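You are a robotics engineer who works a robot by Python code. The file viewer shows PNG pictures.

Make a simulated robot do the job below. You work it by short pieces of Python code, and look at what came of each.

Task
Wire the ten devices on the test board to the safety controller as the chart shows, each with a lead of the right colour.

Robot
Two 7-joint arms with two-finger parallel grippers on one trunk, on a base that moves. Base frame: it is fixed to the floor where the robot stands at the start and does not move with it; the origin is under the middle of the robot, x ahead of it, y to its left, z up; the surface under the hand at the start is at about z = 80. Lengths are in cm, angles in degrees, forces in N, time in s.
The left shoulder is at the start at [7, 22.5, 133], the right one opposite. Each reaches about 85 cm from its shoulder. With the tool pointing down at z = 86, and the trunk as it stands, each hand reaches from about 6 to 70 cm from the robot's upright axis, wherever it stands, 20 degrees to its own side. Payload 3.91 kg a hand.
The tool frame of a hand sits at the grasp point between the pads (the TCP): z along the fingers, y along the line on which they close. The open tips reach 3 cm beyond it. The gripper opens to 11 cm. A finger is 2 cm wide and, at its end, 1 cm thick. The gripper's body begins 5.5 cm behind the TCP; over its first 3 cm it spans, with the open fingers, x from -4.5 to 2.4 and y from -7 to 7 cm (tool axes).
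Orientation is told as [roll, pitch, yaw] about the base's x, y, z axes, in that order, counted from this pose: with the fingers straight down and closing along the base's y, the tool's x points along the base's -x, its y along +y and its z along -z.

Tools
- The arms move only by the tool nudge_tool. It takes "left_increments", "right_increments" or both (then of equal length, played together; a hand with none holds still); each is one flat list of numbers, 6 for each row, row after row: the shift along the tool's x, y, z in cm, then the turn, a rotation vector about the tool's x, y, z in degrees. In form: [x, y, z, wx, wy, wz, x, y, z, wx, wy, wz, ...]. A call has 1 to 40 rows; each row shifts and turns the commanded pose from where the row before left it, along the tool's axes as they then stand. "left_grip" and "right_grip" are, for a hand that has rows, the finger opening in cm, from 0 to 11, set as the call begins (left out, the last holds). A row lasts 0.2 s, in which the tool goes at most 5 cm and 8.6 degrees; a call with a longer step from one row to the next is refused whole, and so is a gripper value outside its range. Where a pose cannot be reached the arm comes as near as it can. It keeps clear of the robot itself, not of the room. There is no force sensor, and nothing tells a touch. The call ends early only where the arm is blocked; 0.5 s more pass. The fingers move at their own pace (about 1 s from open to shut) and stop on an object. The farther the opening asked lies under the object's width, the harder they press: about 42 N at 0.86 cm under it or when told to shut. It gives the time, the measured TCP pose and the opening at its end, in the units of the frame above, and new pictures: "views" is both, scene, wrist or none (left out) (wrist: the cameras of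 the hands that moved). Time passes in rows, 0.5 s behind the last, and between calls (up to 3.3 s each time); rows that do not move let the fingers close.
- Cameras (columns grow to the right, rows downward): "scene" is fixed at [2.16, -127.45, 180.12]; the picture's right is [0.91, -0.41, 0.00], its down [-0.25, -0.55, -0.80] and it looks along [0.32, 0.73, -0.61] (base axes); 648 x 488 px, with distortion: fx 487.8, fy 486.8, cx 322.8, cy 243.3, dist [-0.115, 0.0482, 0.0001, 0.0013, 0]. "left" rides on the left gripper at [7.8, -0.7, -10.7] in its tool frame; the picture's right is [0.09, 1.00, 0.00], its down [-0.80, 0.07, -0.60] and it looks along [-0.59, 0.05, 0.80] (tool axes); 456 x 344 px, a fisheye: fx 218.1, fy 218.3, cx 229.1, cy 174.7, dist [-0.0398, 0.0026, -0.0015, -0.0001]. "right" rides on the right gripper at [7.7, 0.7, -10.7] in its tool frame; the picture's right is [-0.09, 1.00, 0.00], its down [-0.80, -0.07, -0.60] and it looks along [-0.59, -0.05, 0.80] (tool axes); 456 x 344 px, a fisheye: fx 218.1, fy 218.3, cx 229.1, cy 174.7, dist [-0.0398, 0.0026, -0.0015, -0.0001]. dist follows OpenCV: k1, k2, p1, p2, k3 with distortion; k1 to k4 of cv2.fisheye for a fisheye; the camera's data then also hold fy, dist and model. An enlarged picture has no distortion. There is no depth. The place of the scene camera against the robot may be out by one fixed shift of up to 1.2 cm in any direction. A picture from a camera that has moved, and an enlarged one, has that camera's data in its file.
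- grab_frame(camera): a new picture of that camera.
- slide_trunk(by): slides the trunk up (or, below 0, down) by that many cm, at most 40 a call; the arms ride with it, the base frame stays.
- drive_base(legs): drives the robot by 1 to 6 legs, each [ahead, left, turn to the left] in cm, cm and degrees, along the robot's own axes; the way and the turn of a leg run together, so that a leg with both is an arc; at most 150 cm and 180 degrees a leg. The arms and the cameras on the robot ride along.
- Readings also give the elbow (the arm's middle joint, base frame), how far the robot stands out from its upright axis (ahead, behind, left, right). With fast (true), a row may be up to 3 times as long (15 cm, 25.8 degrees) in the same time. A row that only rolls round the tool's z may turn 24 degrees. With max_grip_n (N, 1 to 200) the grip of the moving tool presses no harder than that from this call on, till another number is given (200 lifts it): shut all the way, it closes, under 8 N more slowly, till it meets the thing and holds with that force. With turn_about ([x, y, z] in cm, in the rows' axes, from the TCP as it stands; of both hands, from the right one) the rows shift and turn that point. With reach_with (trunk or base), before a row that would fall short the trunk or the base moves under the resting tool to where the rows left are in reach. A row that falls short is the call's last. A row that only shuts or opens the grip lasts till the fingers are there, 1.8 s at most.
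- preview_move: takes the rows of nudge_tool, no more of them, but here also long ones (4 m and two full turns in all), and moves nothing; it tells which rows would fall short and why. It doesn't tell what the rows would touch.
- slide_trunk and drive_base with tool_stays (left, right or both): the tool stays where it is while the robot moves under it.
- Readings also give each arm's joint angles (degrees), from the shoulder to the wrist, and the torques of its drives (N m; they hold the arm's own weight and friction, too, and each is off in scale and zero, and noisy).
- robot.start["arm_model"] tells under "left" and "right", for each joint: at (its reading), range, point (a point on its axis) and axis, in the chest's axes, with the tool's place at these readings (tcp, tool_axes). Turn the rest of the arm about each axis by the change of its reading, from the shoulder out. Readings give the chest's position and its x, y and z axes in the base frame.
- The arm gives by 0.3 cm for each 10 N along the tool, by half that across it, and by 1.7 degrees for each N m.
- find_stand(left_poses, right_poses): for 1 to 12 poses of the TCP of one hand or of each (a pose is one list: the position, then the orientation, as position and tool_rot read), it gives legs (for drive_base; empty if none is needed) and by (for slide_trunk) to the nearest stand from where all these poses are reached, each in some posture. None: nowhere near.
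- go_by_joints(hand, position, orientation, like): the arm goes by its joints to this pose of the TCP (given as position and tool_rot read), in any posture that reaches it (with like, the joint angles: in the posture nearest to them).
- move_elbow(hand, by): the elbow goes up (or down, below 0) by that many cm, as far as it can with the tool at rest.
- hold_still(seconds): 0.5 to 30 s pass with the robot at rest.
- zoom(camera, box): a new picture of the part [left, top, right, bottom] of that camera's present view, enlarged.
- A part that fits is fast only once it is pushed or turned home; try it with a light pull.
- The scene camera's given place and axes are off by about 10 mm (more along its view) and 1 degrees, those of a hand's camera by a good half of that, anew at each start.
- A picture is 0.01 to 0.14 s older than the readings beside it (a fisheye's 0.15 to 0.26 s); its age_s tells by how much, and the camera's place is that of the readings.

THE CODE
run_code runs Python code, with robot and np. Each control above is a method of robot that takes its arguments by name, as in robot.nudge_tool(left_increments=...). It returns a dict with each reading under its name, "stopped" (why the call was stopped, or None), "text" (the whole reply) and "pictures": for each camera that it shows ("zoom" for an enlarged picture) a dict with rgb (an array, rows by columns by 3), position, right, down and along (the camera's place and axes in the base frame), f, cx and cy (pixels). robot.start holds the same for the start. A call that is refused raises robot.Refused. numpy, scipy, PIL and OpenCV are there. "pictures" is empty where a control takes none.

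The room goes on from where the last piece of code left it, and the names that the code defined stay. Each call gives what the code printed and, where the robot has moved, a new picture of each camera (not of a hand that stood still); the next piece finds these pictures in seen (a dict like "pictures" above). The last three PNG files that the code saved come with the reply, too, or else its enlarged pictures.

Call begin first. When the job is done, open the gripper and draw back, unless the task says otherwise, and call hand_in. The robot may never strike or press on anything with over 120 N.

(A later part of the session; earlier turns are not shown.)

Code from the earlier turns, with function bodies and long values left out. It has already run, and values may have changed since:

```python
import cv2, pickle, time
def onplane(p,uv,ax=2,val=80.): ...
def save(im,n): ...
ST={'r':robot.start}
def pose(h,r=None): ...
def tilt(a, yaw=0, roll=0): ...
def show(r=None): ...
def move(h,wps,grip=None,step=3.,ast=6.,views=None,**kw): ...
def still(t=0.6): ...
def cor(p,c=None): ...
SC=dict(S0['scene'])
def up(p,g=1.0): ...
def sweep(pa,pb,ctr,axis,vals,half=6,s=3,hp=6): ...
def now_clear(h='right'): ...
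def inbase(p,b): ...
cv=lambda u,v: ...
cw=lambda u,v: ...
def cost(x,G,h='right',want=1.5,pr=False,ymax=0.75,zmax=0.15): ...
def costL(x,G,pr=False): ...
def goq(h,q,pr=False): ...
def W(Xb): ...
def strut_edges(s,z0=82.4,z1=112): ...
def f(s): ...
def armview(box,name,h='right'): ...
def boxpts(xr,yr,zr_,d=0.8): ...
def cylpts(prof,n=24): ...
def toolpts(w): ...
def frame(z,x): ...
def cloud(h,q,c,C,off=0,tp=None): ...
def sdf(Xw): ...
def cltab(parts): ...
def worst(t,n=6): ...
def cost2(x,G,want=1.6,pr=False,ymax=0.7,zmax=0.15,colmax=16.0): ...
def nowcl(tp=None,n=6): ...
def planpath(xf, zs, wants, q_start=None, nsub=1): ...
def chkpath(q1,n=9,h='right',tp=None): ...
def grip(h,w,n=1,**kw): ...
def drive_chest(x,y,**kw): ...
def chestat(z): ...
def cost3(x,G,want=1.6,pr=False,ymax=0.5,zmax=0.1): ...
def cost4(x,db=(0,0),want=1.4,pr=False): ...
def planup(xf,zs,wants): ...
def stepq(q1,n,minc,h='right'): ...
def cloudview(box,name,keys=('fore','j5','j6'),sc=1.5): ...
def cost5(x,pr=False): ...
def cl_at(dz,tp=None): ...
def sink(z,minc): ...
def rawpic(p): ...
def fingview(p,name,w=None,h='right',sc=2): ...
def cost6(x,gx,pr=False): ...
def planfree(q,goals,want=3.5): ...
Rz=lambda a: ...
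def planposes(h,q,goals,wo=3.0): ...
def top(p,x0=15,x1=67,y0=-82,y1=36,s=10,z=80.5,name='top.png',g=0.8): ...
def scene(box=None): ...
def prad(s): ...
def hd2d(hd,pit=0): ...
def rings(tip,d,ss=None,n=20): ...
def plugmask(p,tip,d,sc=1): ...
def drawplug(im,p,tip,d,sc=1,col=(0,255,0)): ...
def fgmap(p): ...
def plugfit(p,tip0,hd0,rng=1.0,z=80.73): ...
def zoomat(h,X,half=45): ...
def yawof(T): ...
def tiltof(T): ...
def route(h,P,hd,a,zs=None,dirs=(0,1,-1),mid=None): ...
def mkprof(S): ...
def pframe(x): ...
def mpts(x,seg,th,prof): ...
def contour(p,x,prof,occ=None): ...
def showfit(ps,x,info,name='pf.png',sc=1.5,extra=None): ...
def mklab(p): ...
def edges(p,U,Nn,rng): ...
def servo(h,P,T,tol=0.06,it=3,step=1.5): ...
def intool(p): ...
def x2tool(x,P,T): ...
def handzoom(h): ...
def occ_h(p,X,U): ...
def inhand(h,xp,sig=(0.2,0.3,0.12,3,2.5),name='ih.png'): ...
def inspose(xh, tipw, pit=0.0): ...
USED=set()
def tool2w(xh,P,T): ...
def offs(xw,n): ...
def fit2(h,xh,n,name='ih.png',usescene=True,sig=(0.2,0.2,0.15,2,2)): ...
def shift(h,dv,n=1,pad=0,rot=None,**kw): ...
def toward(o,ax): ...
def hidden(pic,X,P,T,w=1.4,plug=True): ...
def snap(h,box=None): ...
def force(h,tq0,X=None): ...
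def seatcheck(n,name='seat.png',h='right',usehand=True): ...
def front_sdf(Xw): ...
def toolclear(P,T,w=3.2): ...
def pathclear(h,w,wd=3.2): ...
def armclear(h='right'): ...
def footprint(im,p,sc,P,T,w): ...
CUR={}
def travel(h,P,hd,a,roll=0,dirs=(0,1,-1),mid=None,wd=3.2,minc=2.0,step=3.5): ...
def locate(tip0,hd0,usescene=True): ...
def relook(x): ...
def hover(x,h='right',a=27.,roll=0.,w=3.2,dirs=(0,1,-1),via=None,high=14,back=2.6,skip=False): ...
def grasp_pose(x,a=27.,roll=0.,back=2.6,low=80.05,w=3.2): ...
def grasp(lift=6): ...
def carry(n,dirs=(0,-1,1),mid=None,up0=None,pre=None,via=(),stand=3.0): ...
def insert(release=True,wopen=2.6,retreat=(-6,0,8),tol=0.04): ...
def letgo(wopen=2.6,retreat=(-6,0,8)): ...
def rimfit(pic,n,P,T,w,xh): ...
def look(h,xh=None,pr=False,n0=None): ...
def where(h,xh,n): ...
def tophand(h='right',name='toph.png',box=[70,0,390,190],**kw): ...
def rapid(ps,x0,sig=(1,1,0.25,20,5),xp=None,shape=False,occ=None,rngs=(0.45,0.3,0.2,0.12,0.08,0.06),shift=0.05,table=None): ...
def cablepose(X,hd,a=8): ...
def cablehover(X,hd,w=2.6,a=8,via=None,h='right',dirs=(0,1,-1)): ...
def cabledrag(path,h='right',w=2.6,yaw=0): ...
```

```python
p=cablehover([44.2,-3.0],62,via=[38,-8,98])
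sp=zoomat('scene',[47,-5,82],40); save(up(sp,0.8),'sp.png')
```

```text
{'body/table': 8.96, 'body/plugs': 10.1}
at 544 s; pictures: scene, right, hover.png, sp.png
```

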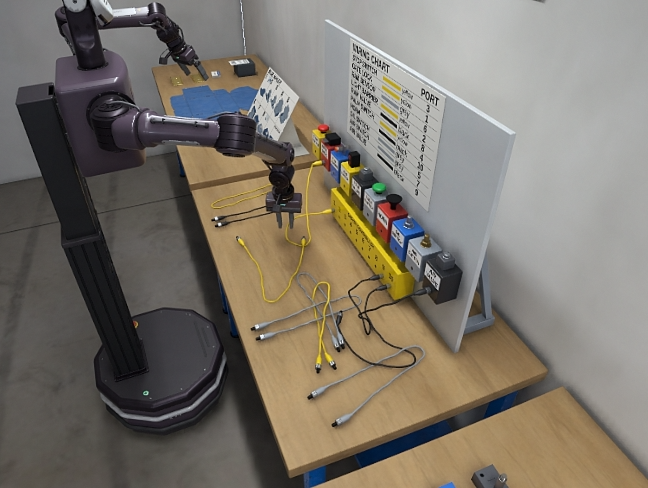

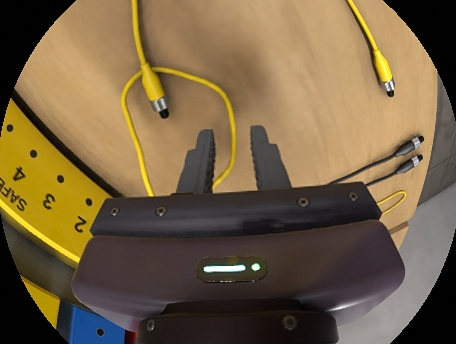

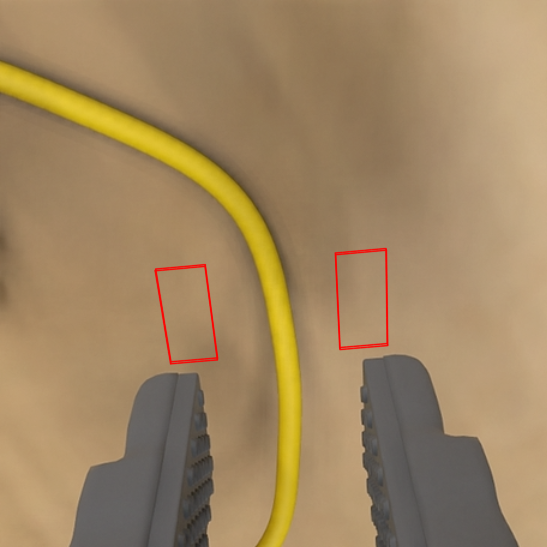

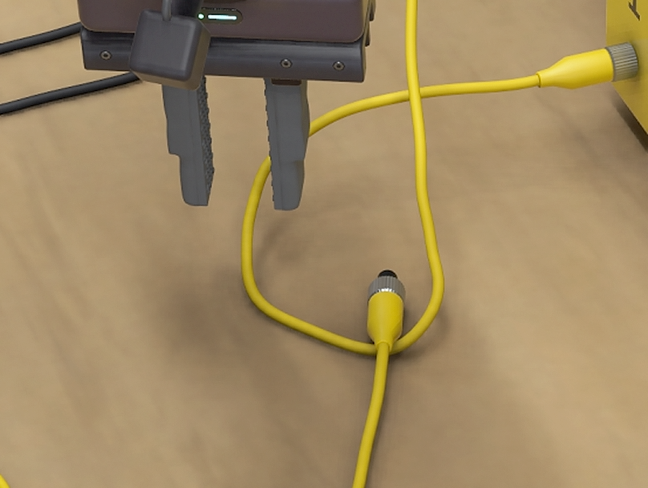

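```python
P,T=pose('right'); move('right',[(P+[-3,-2,6],T)])
p=cablehover([45.2,-15],58,via=[44,-15,93])
```

```text
{'body/table': 8.96, 'body/ctrl': 11.41}
at 548 s; pictures: scene, right, hover.png
```

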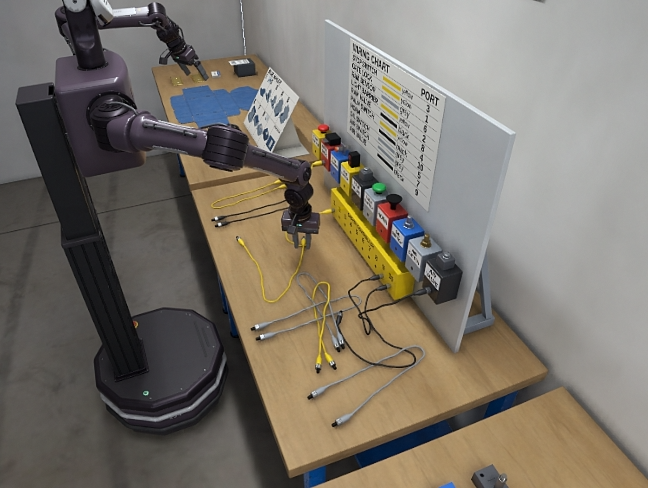

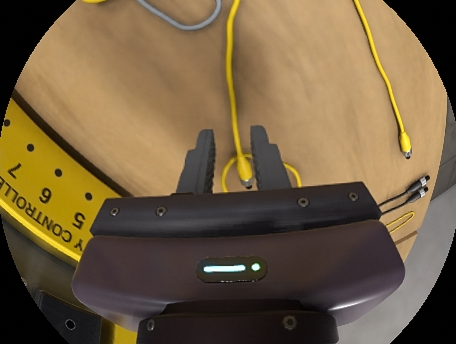

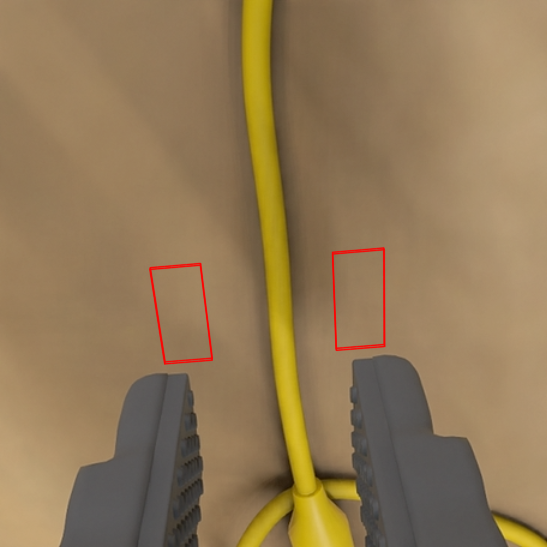

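```python
cabledrag([[0,0,7],[-8,-4,6],[-9.5,-3,0.5]],yaw=8)
p=cablehover([44.2,-3.0],62,via=[40,-8,96])
```

```text
at [ 0.17 -0.05  0.18] [ 0.4  0.1 -2.3]
w 0.37
w 0.41 F [-1.9  2.1 -3.1]
{'body/table': 8.96, 'body/plugs': 10.1}
at 562 s; pictures: scene, right, hover.png
```

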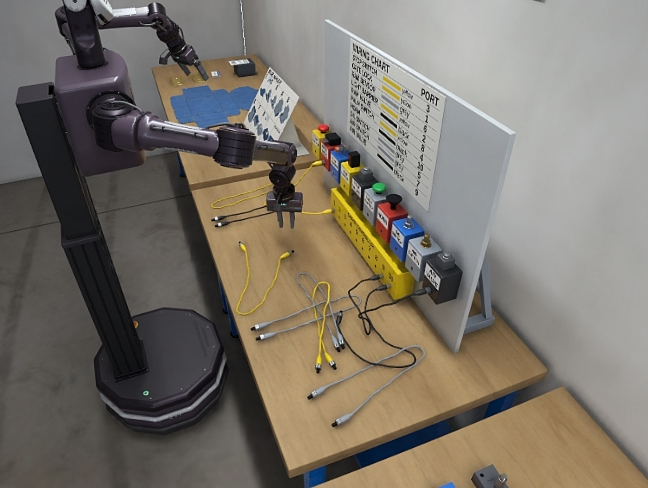

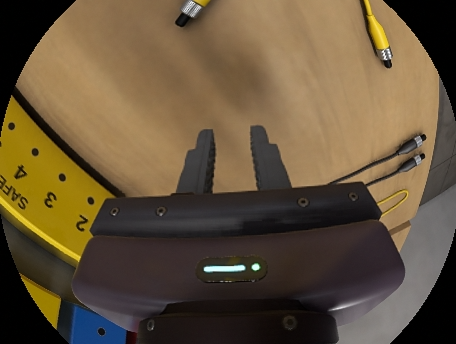

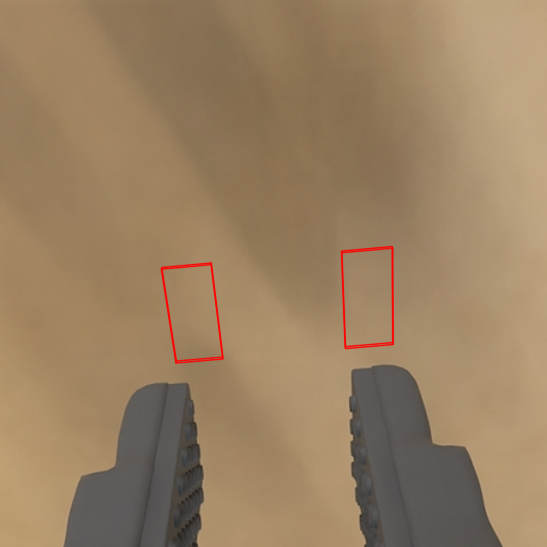

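```python
P,T=pose('right'); move('right',[(P+[-4,-3,9],T)]); still()
sp=scene([210,170,380,340]); save(up(sp),'weave.png'); print(onplane(cor(SC),[(293,251),(283,257)],2,80.7))
x=locate(onplane(cor(SC),[(293,251)],2,80.7)[0],35)
x=hover(x,a=28,via=[36,-15,95])
```

```text
[[ 42.99 -12.15  80.7 ]
 [ 38.97 -13.76  80.7 ]]
scene fit [ 43.16 -12.24  80.76  16.68   1.94] 0.83 0.69
grasp clearance {'body/table': 7.03, 'j6/table': 16.21, 'fing/plugs': 19.54}
arm {'j6/table': 20.77, 'j6/dev': 27.17} [78.6, 67.5, -117.7, 108.8, -25.9, -23.7, 101.6]
hover fit [ 42.99 -12.12  80.73  18.27   1.3 ] 0.67
at 568 s; pictures: scene, right, weave.png, hover.png
```

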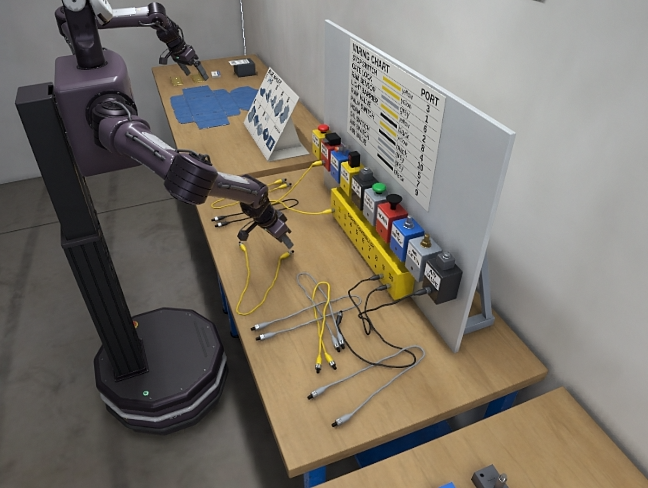

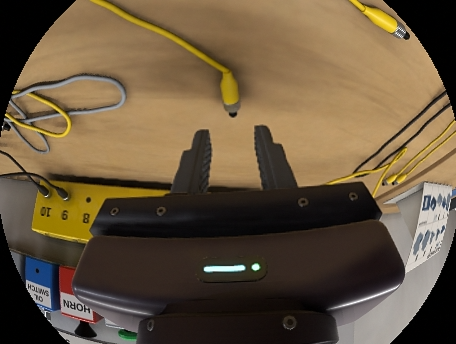

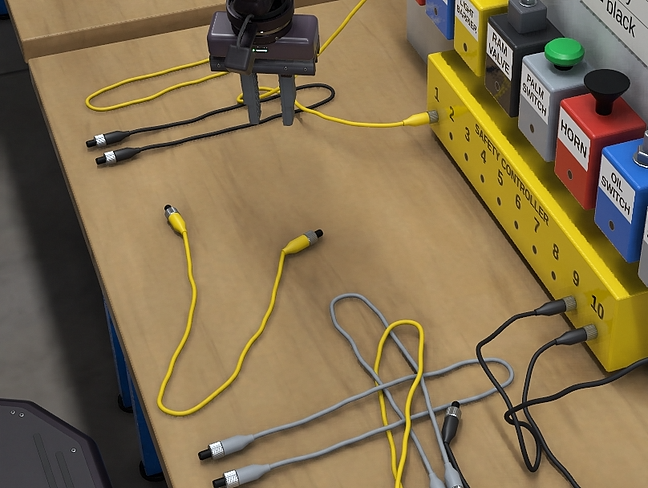

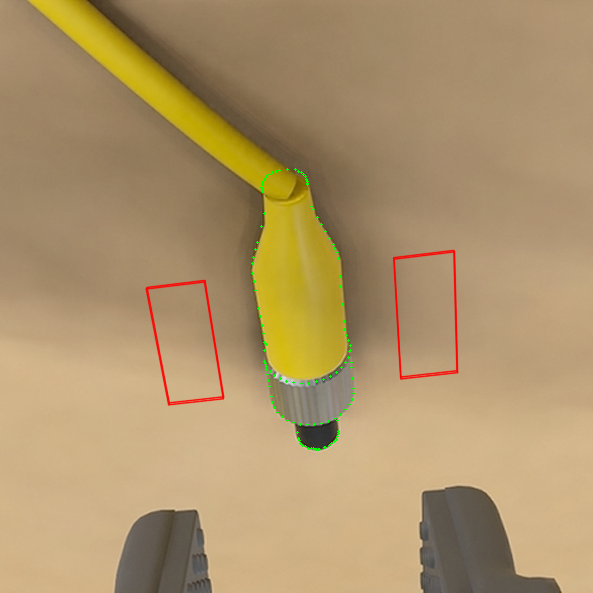

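```python
if grasp(5): carry('p2',up0=[42,-11,90],pre=[49,-6,89.5]); print(CUR['seen'],CUR.get('rim'))
```

```text
h0 0.16 F down [-0.  -0.6 -0.5] width 1.34 1.34 prior [ 4.09  0.03 -2.31  0.3   2.82] inhand [ 4.21 -0.01 -2.32 -0.11  2.93] 0.7
arm {'j6/dev': 11.18, 'j5/dev': 12.49} [76.3, 32.0, -107.0, 71.2, -42.3, -20.9, 128.2] w 1.34
holes 5 e [ 0.08 -0.02 -0.05  0.    0.04  0.08] inl 0.82 inhand [ 4.22 -0.   -2.33 -0.09  2.57] off [-2.69 -0.04  0.11  0.02 -0.67]
['p4', 'p5', 'p6', 'STOP', 'p2'] (57, 60, np.float64(0.4618340751981673))
at 578 s; pictures: scene, right, ih.png, pre.png
```

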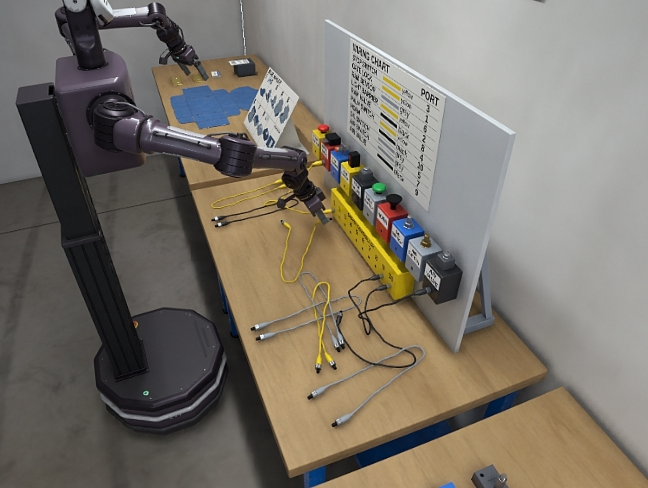

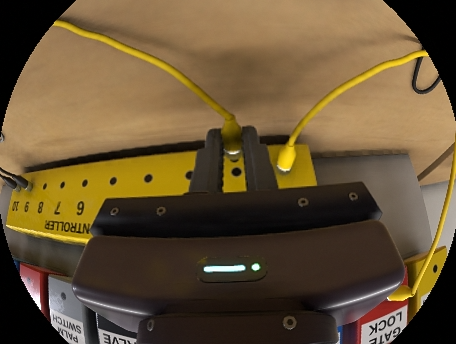

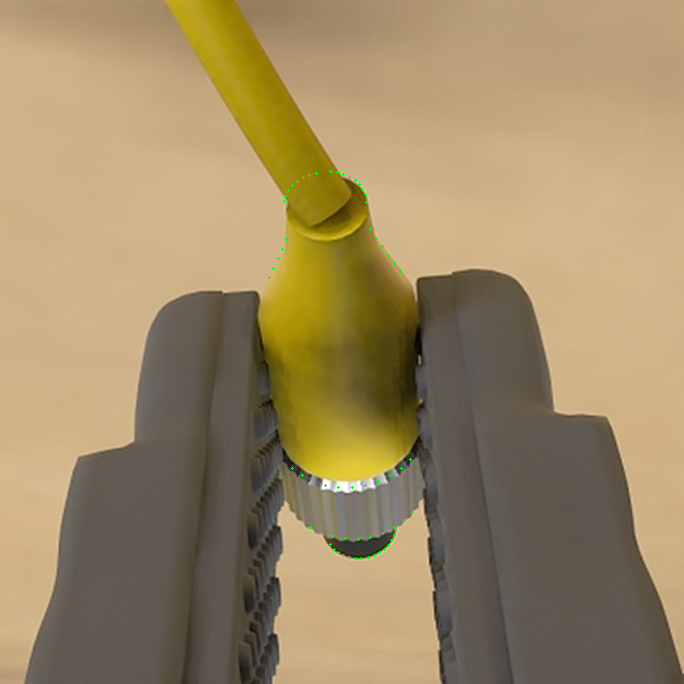

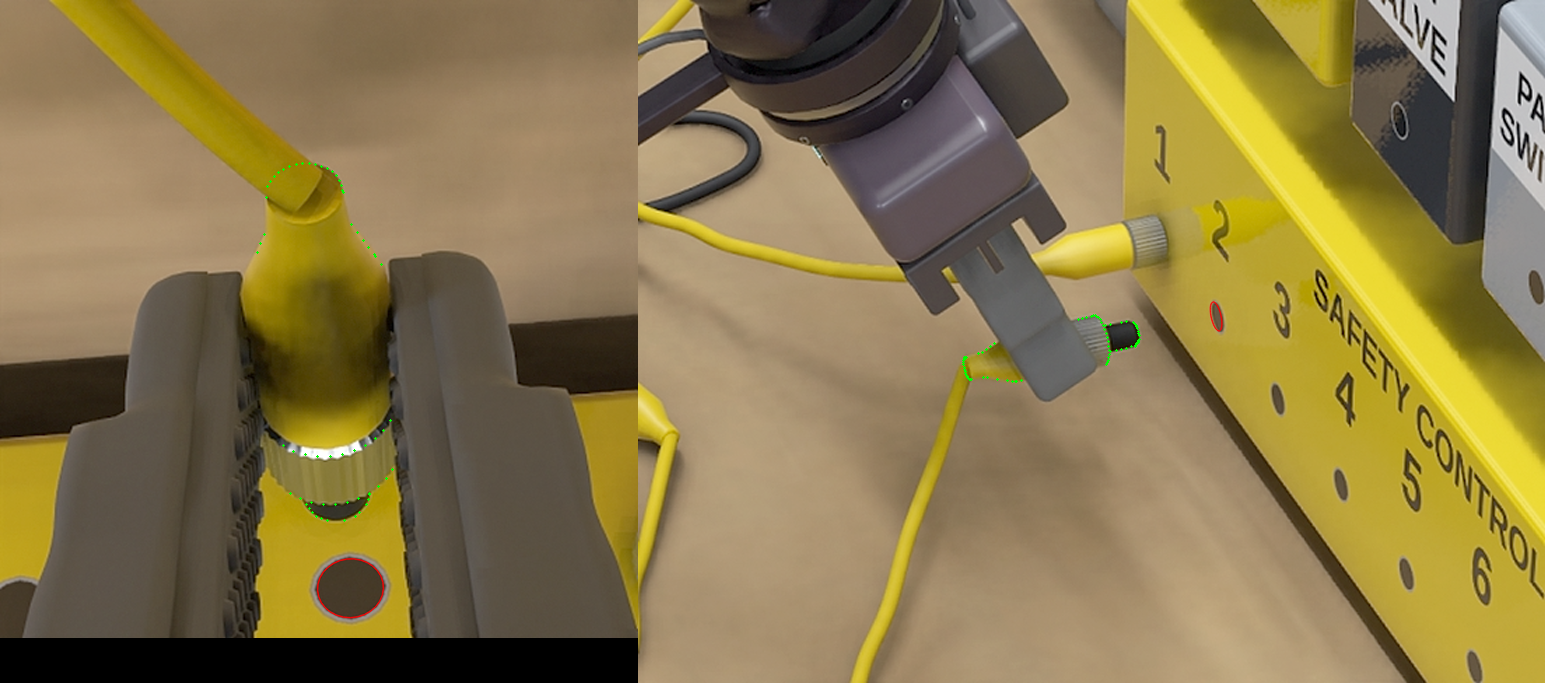

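```python
def survey2(P=[36,-8,108],y0=-45,y1=38,box=[210,140,400,330]):
    move('right',[(P,tilt(5,0))]); still(); save(up(scene(box)),'weave.png'); top(cor(snap('right')),15,67,y0,y1,12,name='toph.png')
insert(retreat=(-7,0,9)); survey2([38,2,110])
```

```text
align [-0.67  0.06 -0.07  0.06  0.12] 4R [0.01 0.03 0.02]
align [-0.62 -0.04  0.04  0.    0.17] 4R [ 0.03 -0.1   0.02]
align [-0.62 -0.04  0.04  0.01  0.16] 4R [ 0.04 -0.1   0.02]
align [-0.61  0.1  -0.04  0.07  0.21] 4R [ 0.    0.03 -0.08]
align [-0.57 -0.   -0.02  0.08  0.17] 4R [ 0.03  0.12 -0.06]
enter [ 0.24 -0.01 -0.04  0.25 -0.04] 4R [ 3.3 -2.1 -0.2]
push [ 0.72 -0.02 -0.05  0.33 -0.3 ] 3 [12.7 -2.1 -5.4]
push [ 1.2  -0.01 -0.06  0.19 -0.28] 3 [13.7 -1.6 -5.3]
push [ 1.26 -0.04 -0.09  0.18 -0.49] 3 [21.1 -1.4 -8.8]
relax [ 1.15  0.01 -0.04  0.25 -0.21] 3 [ 5.8 -2.2 -0.8]
p2 seat [ 1.12  0.08 -0.01  0.82 -0.46] 0.54
at 599 s; pictures: scene, right, seat.png, weave.png, toph.png
```

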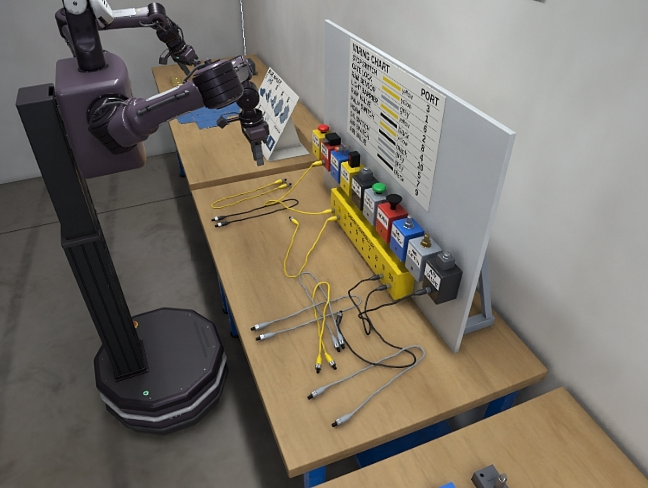

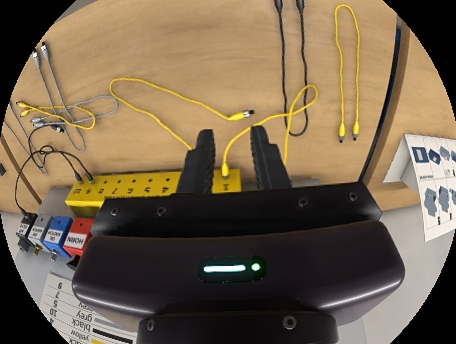

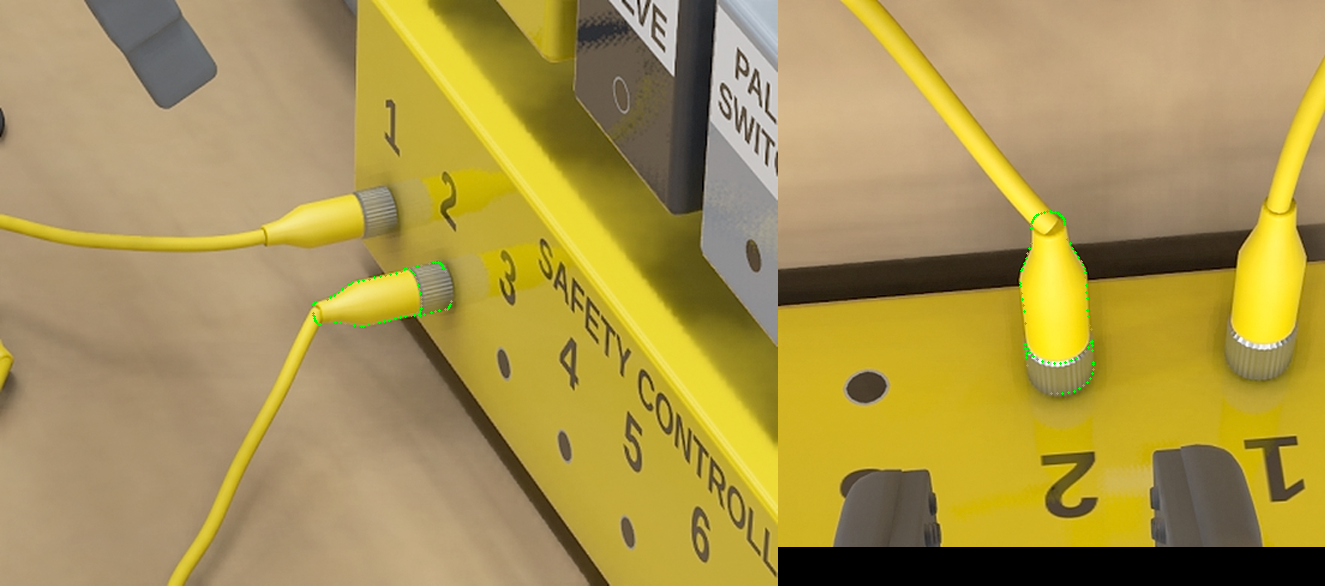

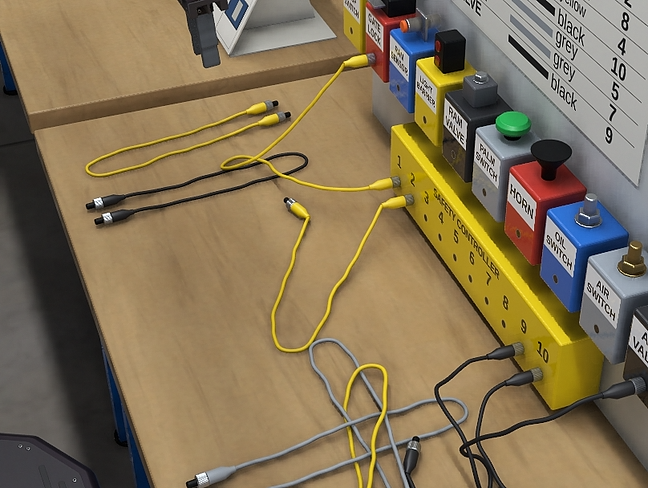

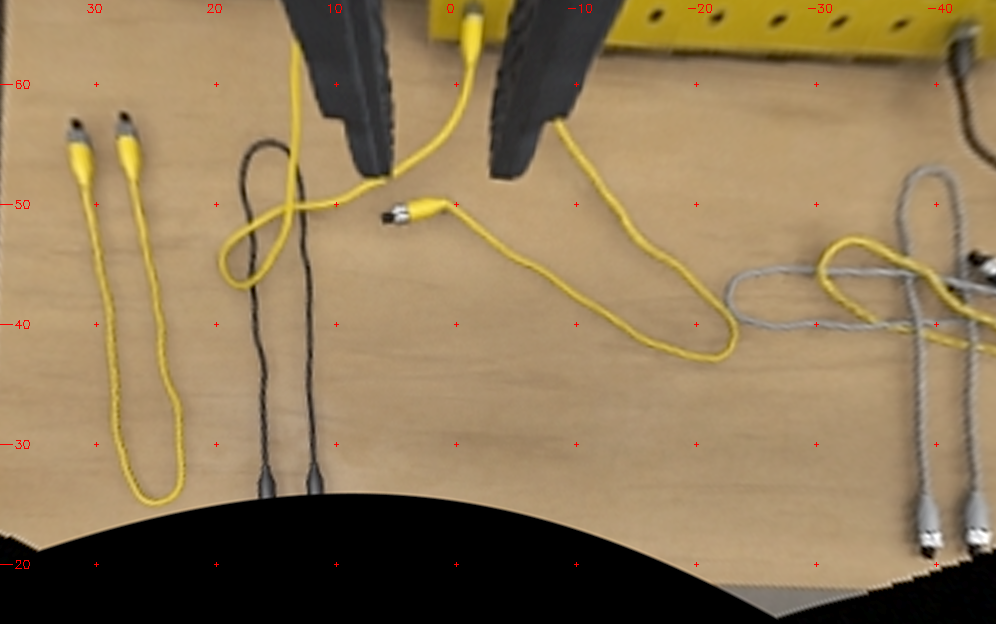

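```python
import inspect
print(USED)
show()
```

```text
{'p9', 'p1', 'AIRV', 'GATE', 'p2', 'p10'}
left [32.48, 68.4, 117.09] [-2.7, -26.9, 26.9] w 10.99 q [37.8, 116.5, -35.6, 111.8, -62.6, 7.3, 128.0] el [-8.07, 63.42, 141.07]
right [37.86, 2.36, 109.94] [-0.3, -4.9, -0.3] w 2.66 q [118.5, 32.3, -112.8, 110.9, -74.1, 14.9, 167.7] el [22.91, -23.53, 142.27]
t 599.5 base [-8.34, 13.49, 0.6] chest [-7.6, 13.63, 130.42] stopped None
at 599 s; pictures: none, as the robot has not moved
```

```python
sp=scene(); save(up(sp) if False else sp['rgb'],'sc.png')
save(up(scene([210,140,400,330])),'weave.png'); top(cor(snap('right')),15,67,-45,38,12,name='toph.png')
```

```text
at 599 s; pictures: sc.png, weave.png, toph.png
```

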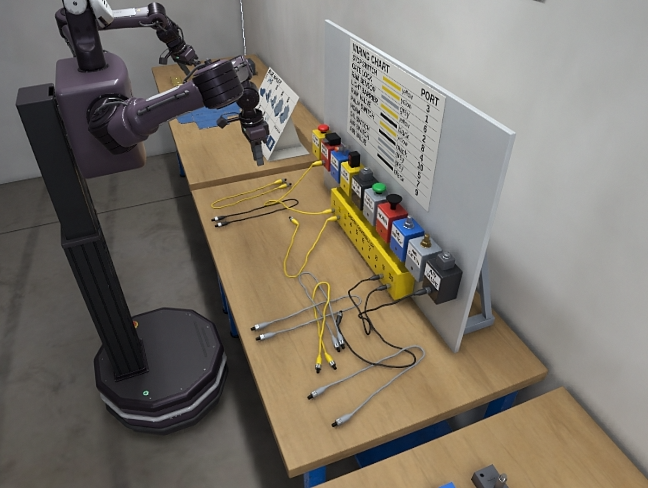

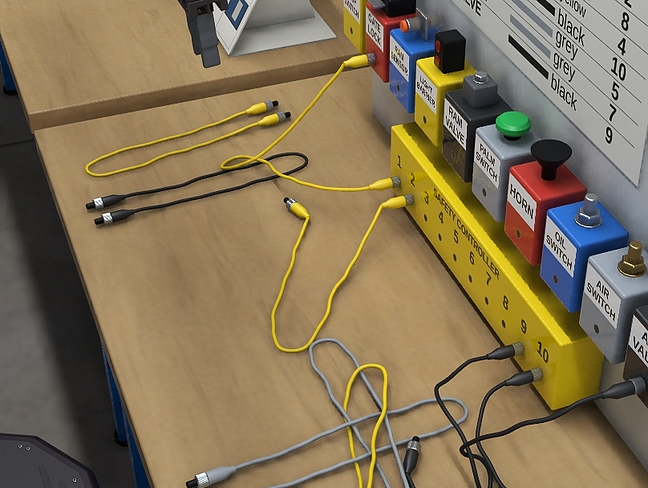

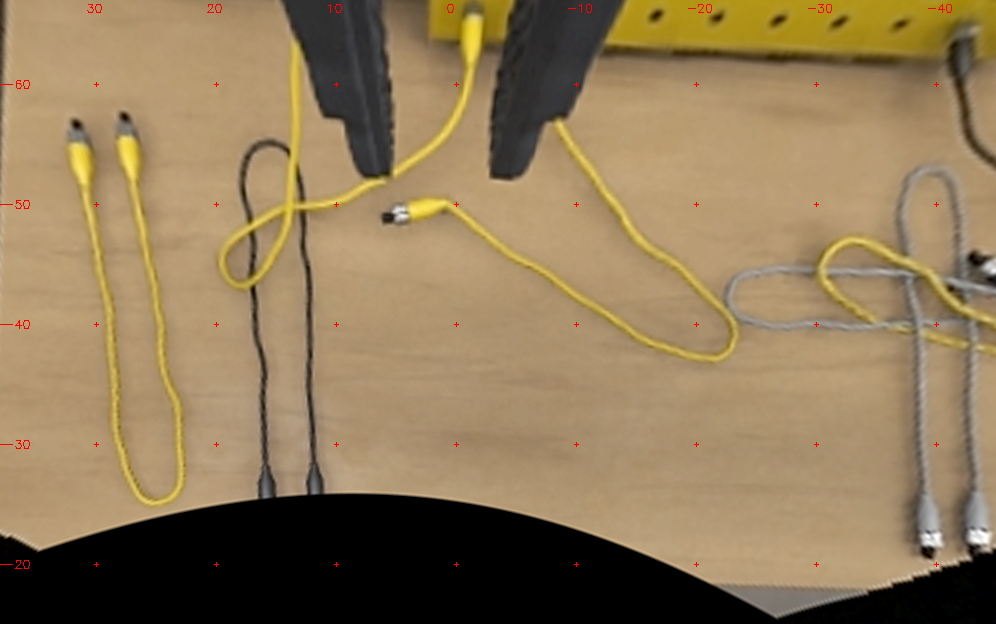

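```python
p=cablehover([47.3,-3.3],54)
```

```text
{'body/plugs': 6.93, 'fing/plugs': 7.77}
at 604 s; pictures: scene, right, hover.png
```

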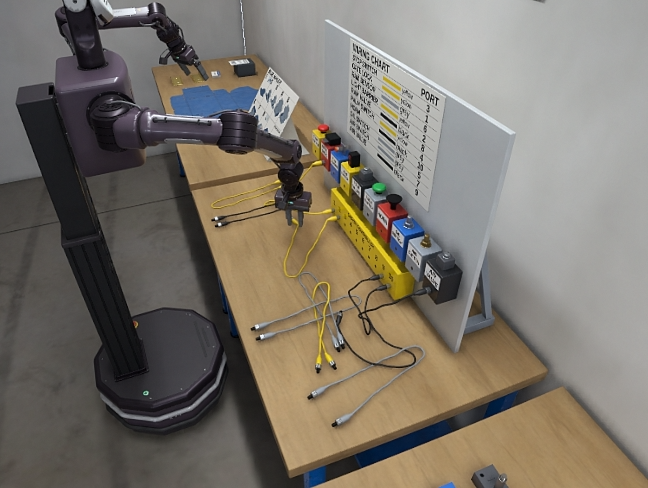

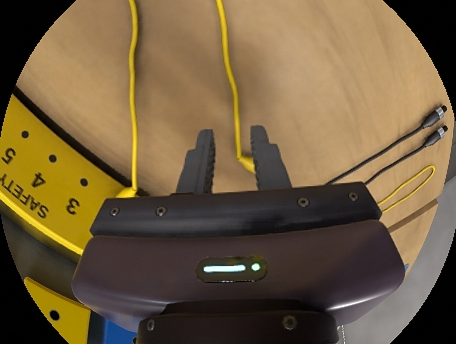

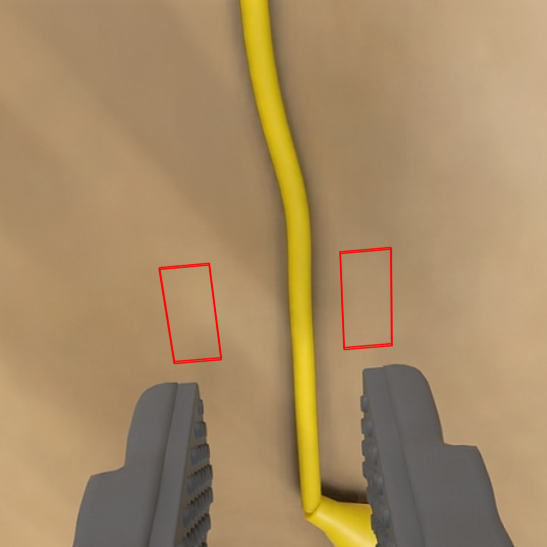

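```python
cabledrag([[-1,0,1.5],[-10,-1,1.5],[-20,-3,1.0],[-20,-3,0.1]],yaw=45)
survey2()
```

```text
at [-0.   -0.11 -0.04] [ 0.  -0.2 -0.1]
w 0.4
w 0.4 F [-5.8  3.3 -3.3]
at 620 s; pictures: scene, right, weave.png, toph.png
```

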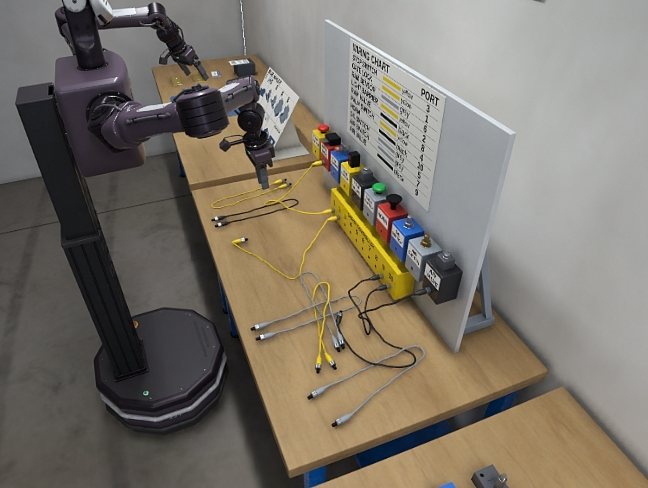

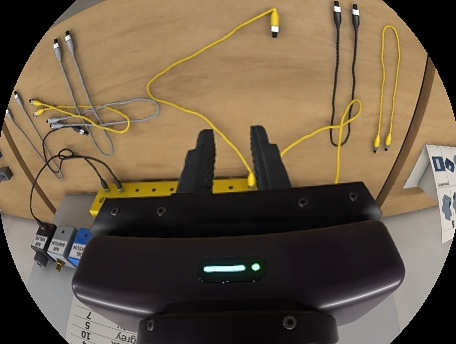

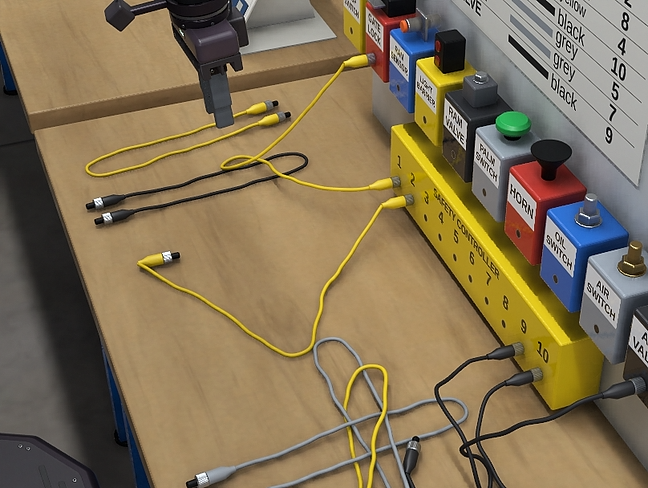

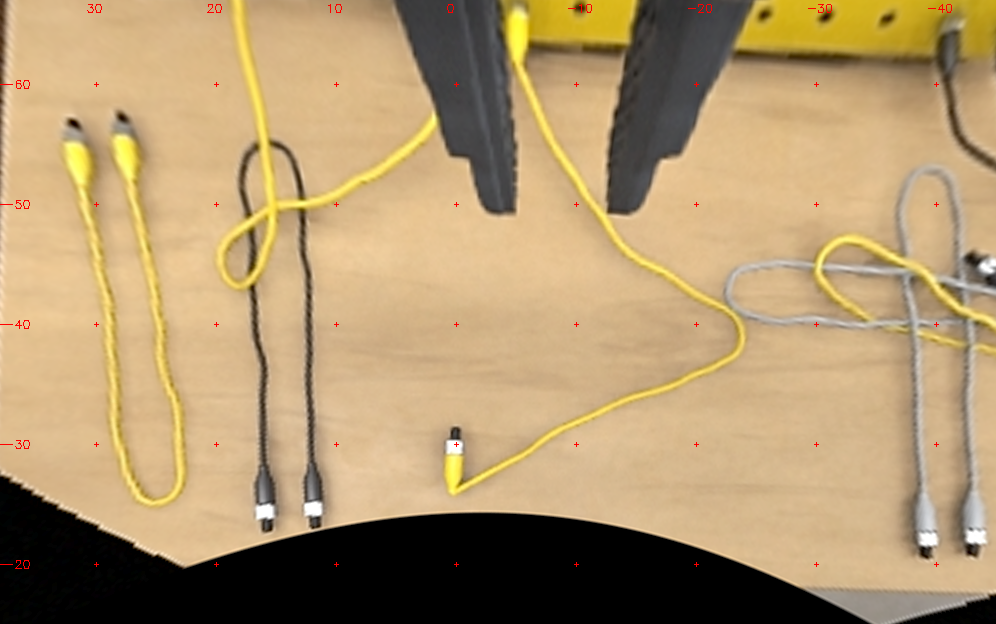

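```python
x=locate([57.5,27.8],5); x=hover(x,a=28,roll=0,w=2.8,via=[42,27,100])
```

```text
scene fit [57.32 27.51 80.71  7.38  0.69] 0.76 0.76
grasp clearance {'body/table': 7.03, 'body/dev': 11.05, 'fing/dev': 13.38}
Traceback (most recent call last):
  File "code128", line 1, in <module>
    x=locate([57.5,27.8],5); x=hover(x,a=28,roll=0,w=2.8,via=[42,27,100])
                               ~~~~~^^^^^^^^^^^^^^^^^^^^^^^^^^^^^^^^^^^^^
  File "code98", line 9, in hover
    if 'every' not in t or min(pc.values())<0.7: raise RuntimeError(str(pc)+t)
                                                 ^^^^^^^^^^^^^^^^^^^^^^^^^^^^^
RuntimeError: {'body/dev': 10.15}right hand would fall short: row 8, 9 (row 8: the arm would meet the robot's body; short by 0.8 cm and 0.0 degrees; the last pose is in reach with the trunk moved by -10.0 cm; with reach_with the robot looks for a place from which the rows are in reach)
at 623 s; pictures: scene, right, 965_zoom.png
```

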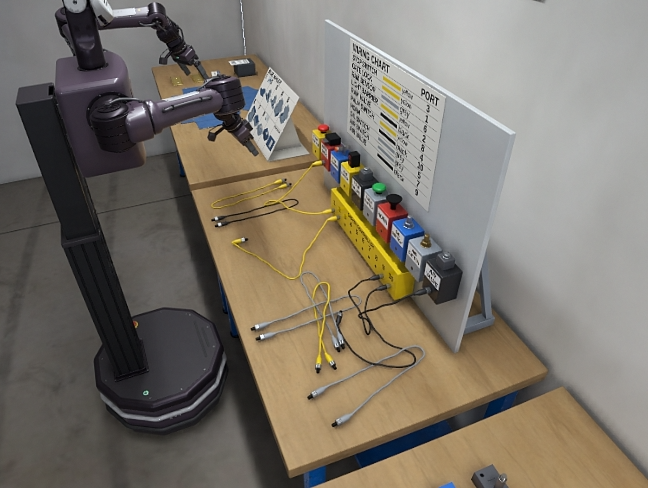

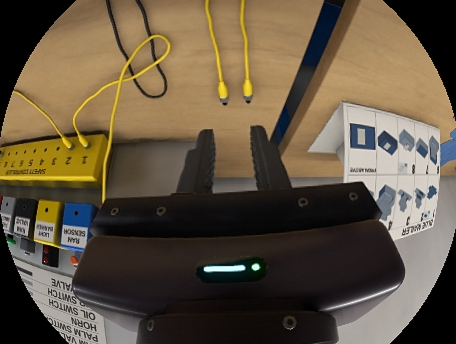

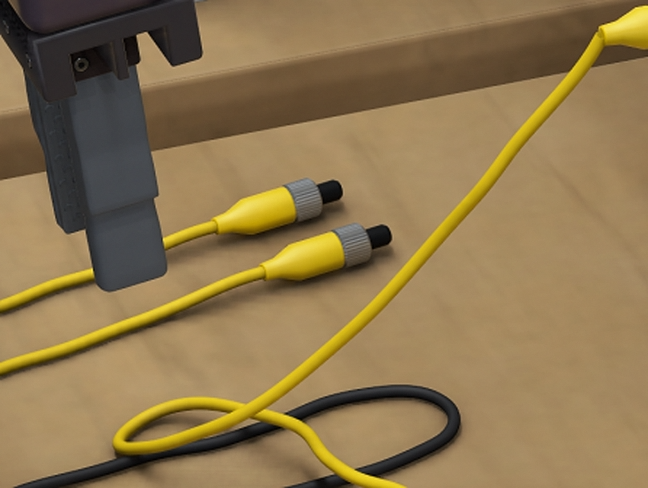

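```python
drive_chest(-7.5,23,tool_stays='right'); show()
x=hover(x,a=28,roll=0,w=2.8,via=[42,27,100],skip=True)
```

```text
left [32.55, 77.5, 116.91] [-2.7, -26.9, 26.8] w 10.99 q [38.1, 116.3, -36.4, 112.2, -62.2, 6.7, 128.1] el [-7.61, 72.3, 141.43]
right [42.22, 26.89, 100.2] [0.4, -28.1, 7.0] w 2.57 q [95.1, 9.2, -107.7, 97.0, -67.4, -24.8, 170.0] el [29.44, -2.37, 132.92]
t 625.1 base [-7.99, 22.72, 0.5] chest [-7.56, 23.02, 130.94] stopped None
grasp clearance {'body/table': 7.03, 'body/dev': 11.05, 'fing/dev': 13.38}
arm {'j6/dev': 16.18, 'j5/dev': 16.29} [80.0, 0.2, -114.2, 59.6, -47.3, -19.8, 143.1]
hover fit [57.3  27.5  80.73  8.17  1.15] 0.69
at 628 s; pictures: scene, right, left, hover.png
```

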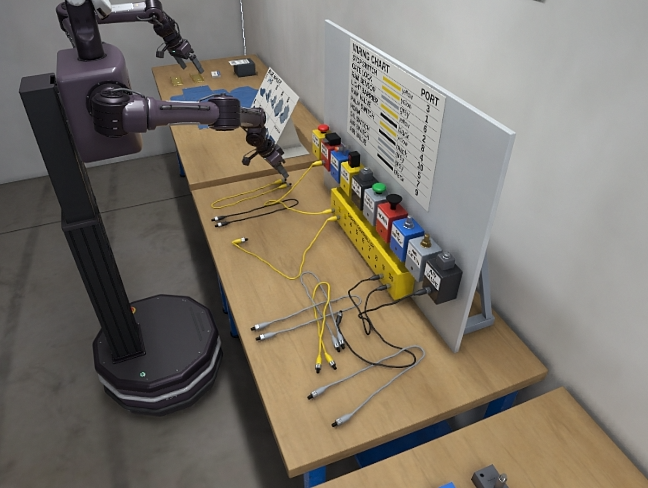

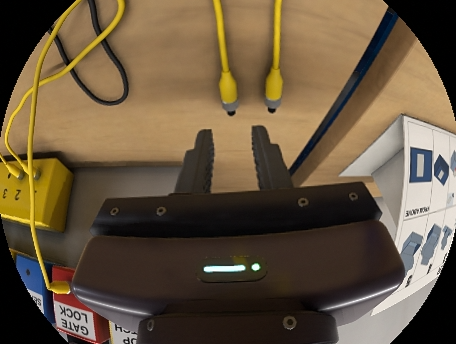

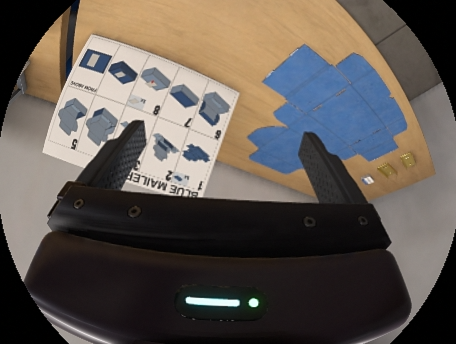

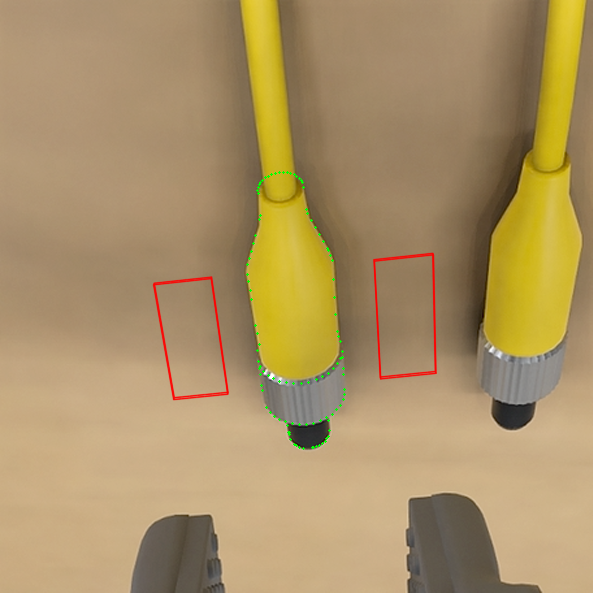

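```python
if grasp(5): carry('p3',up0=[42,27,96],via=[[40,5,97]],pre=[49,-10,89.5])
```

```text
h0 0.16 F down [-0.4  0.6 -0.5] width 1.36 1.36 prior [ 4.09  0.03 -2.3   0.3   3.07] inhand [ 4.28 -0.01 -2.39 -0.15  3.34] 0.73
arm {'j6/dev': 11.65, 'j5/dev': 14.22} [83.2, 45.0, -120.0, 72.6, -32.6, -9.3, 122.2] w 1.36
holes 4 e [ 0.13  0.05  0.03 -0.02  0.07  0.02] inl 0.81 inhand [ 4.15 -0.   -2.34 -0.05  2.36] off [-3.13  0.25  0.11  0.12 -1.09]
at 642 s; pictures: scene, right, ih.png, pre.png
```

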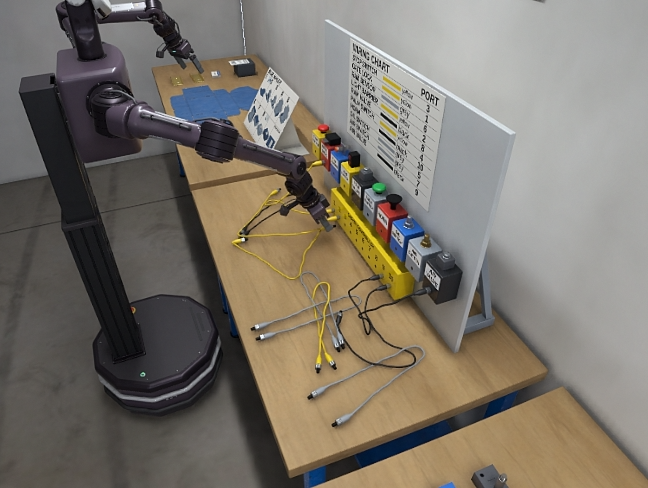

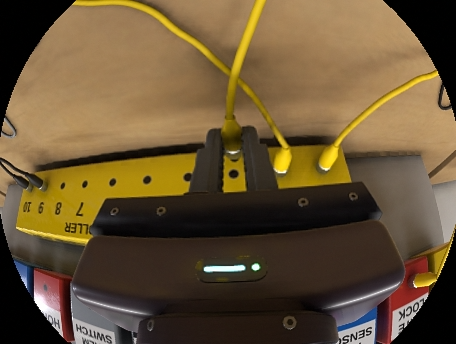

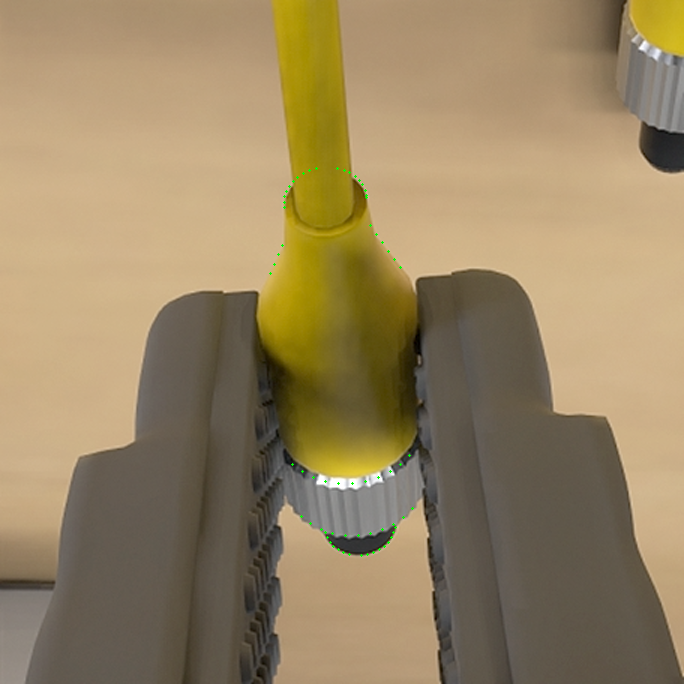

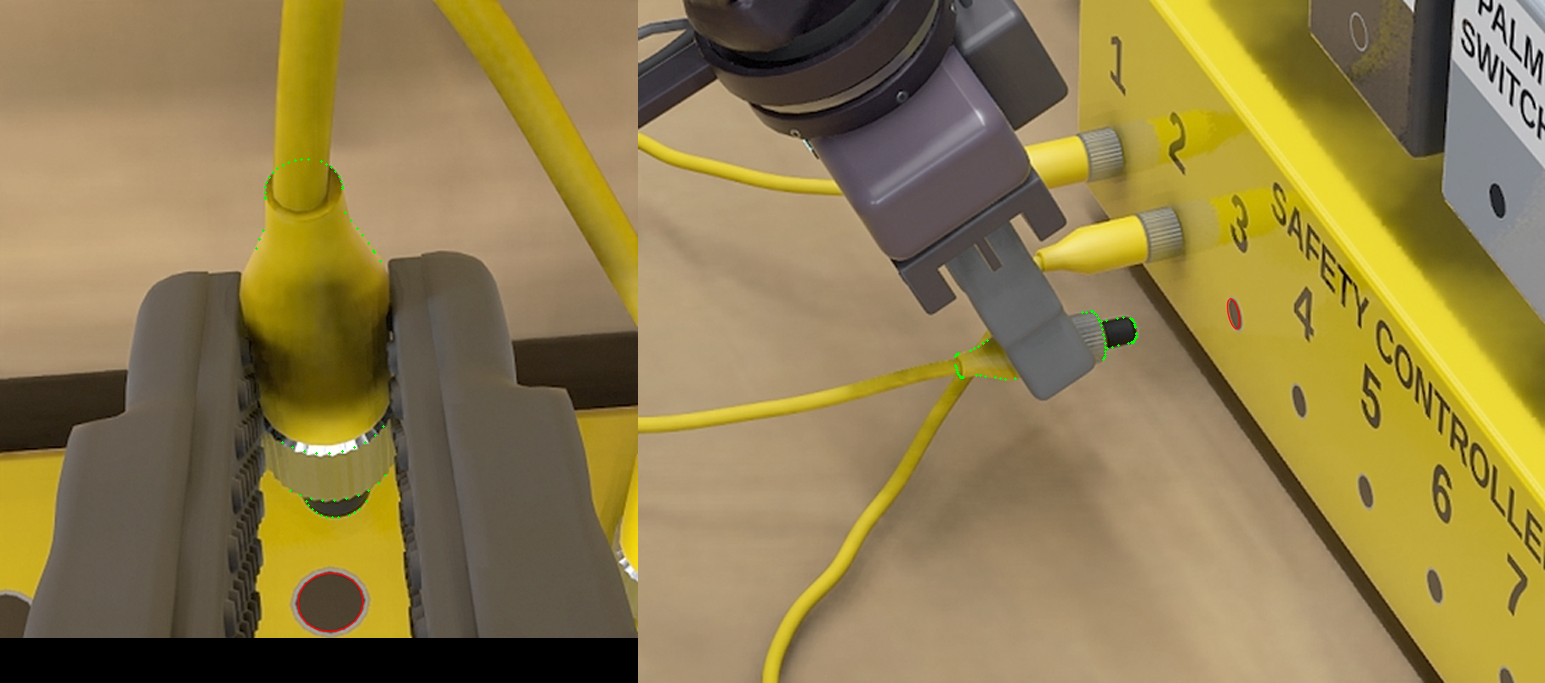

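```python
ok=insert(retreat=(-7,0,9)); print(ok)
if ok: survey2([36,2,108])
```

```text
align [-0.55  0.09  0.    0.12 -0.09] 4R [ 0.   -0.03 -0.03]
align [-0.54 -0.01 -0.06  0.13 -0.05] 4R [0.   0.09 0.  ]
align [-0.54 -0.03  0.07  0.07 -0.06] 4R [ 0.15 -0.04  0.  ]
align [-0.59  0.    0.    0.15 -0.04] 4R [-0.02 -0.08  0.01]
enter [ 0.25  0.01 -0.02  0.29 -0.24] 3 [ 3.7 -1.6  0.3]
push [ 0.71 -0.01 -0.06  0.14 -0.52] 3 [11.4 -1.2 -3.2]
push [ 1.14  0.03 -0.03  0.15 -0.82] 3 [13.9 -0.9 -2.5]
push [ 1.18 -0.   -0.05  0.32 -0.89] 3 [20.9 -1.9 -5.7]
push [ 1.25 -0.02 -0.08  0.17 -1.01] 3 [ 27.9  -2.4 -10. ]
relax [ 1.18  0.   -0.05  0.28 -0.48] 3 [ 5.9 -1.8  0.1]
p3 seat [ 1.01  0.03 -0.04 -0.01  0.12] 0.61
True
at 664 s; pictures: scene, right, seat.png, weave.png, toph.png
```

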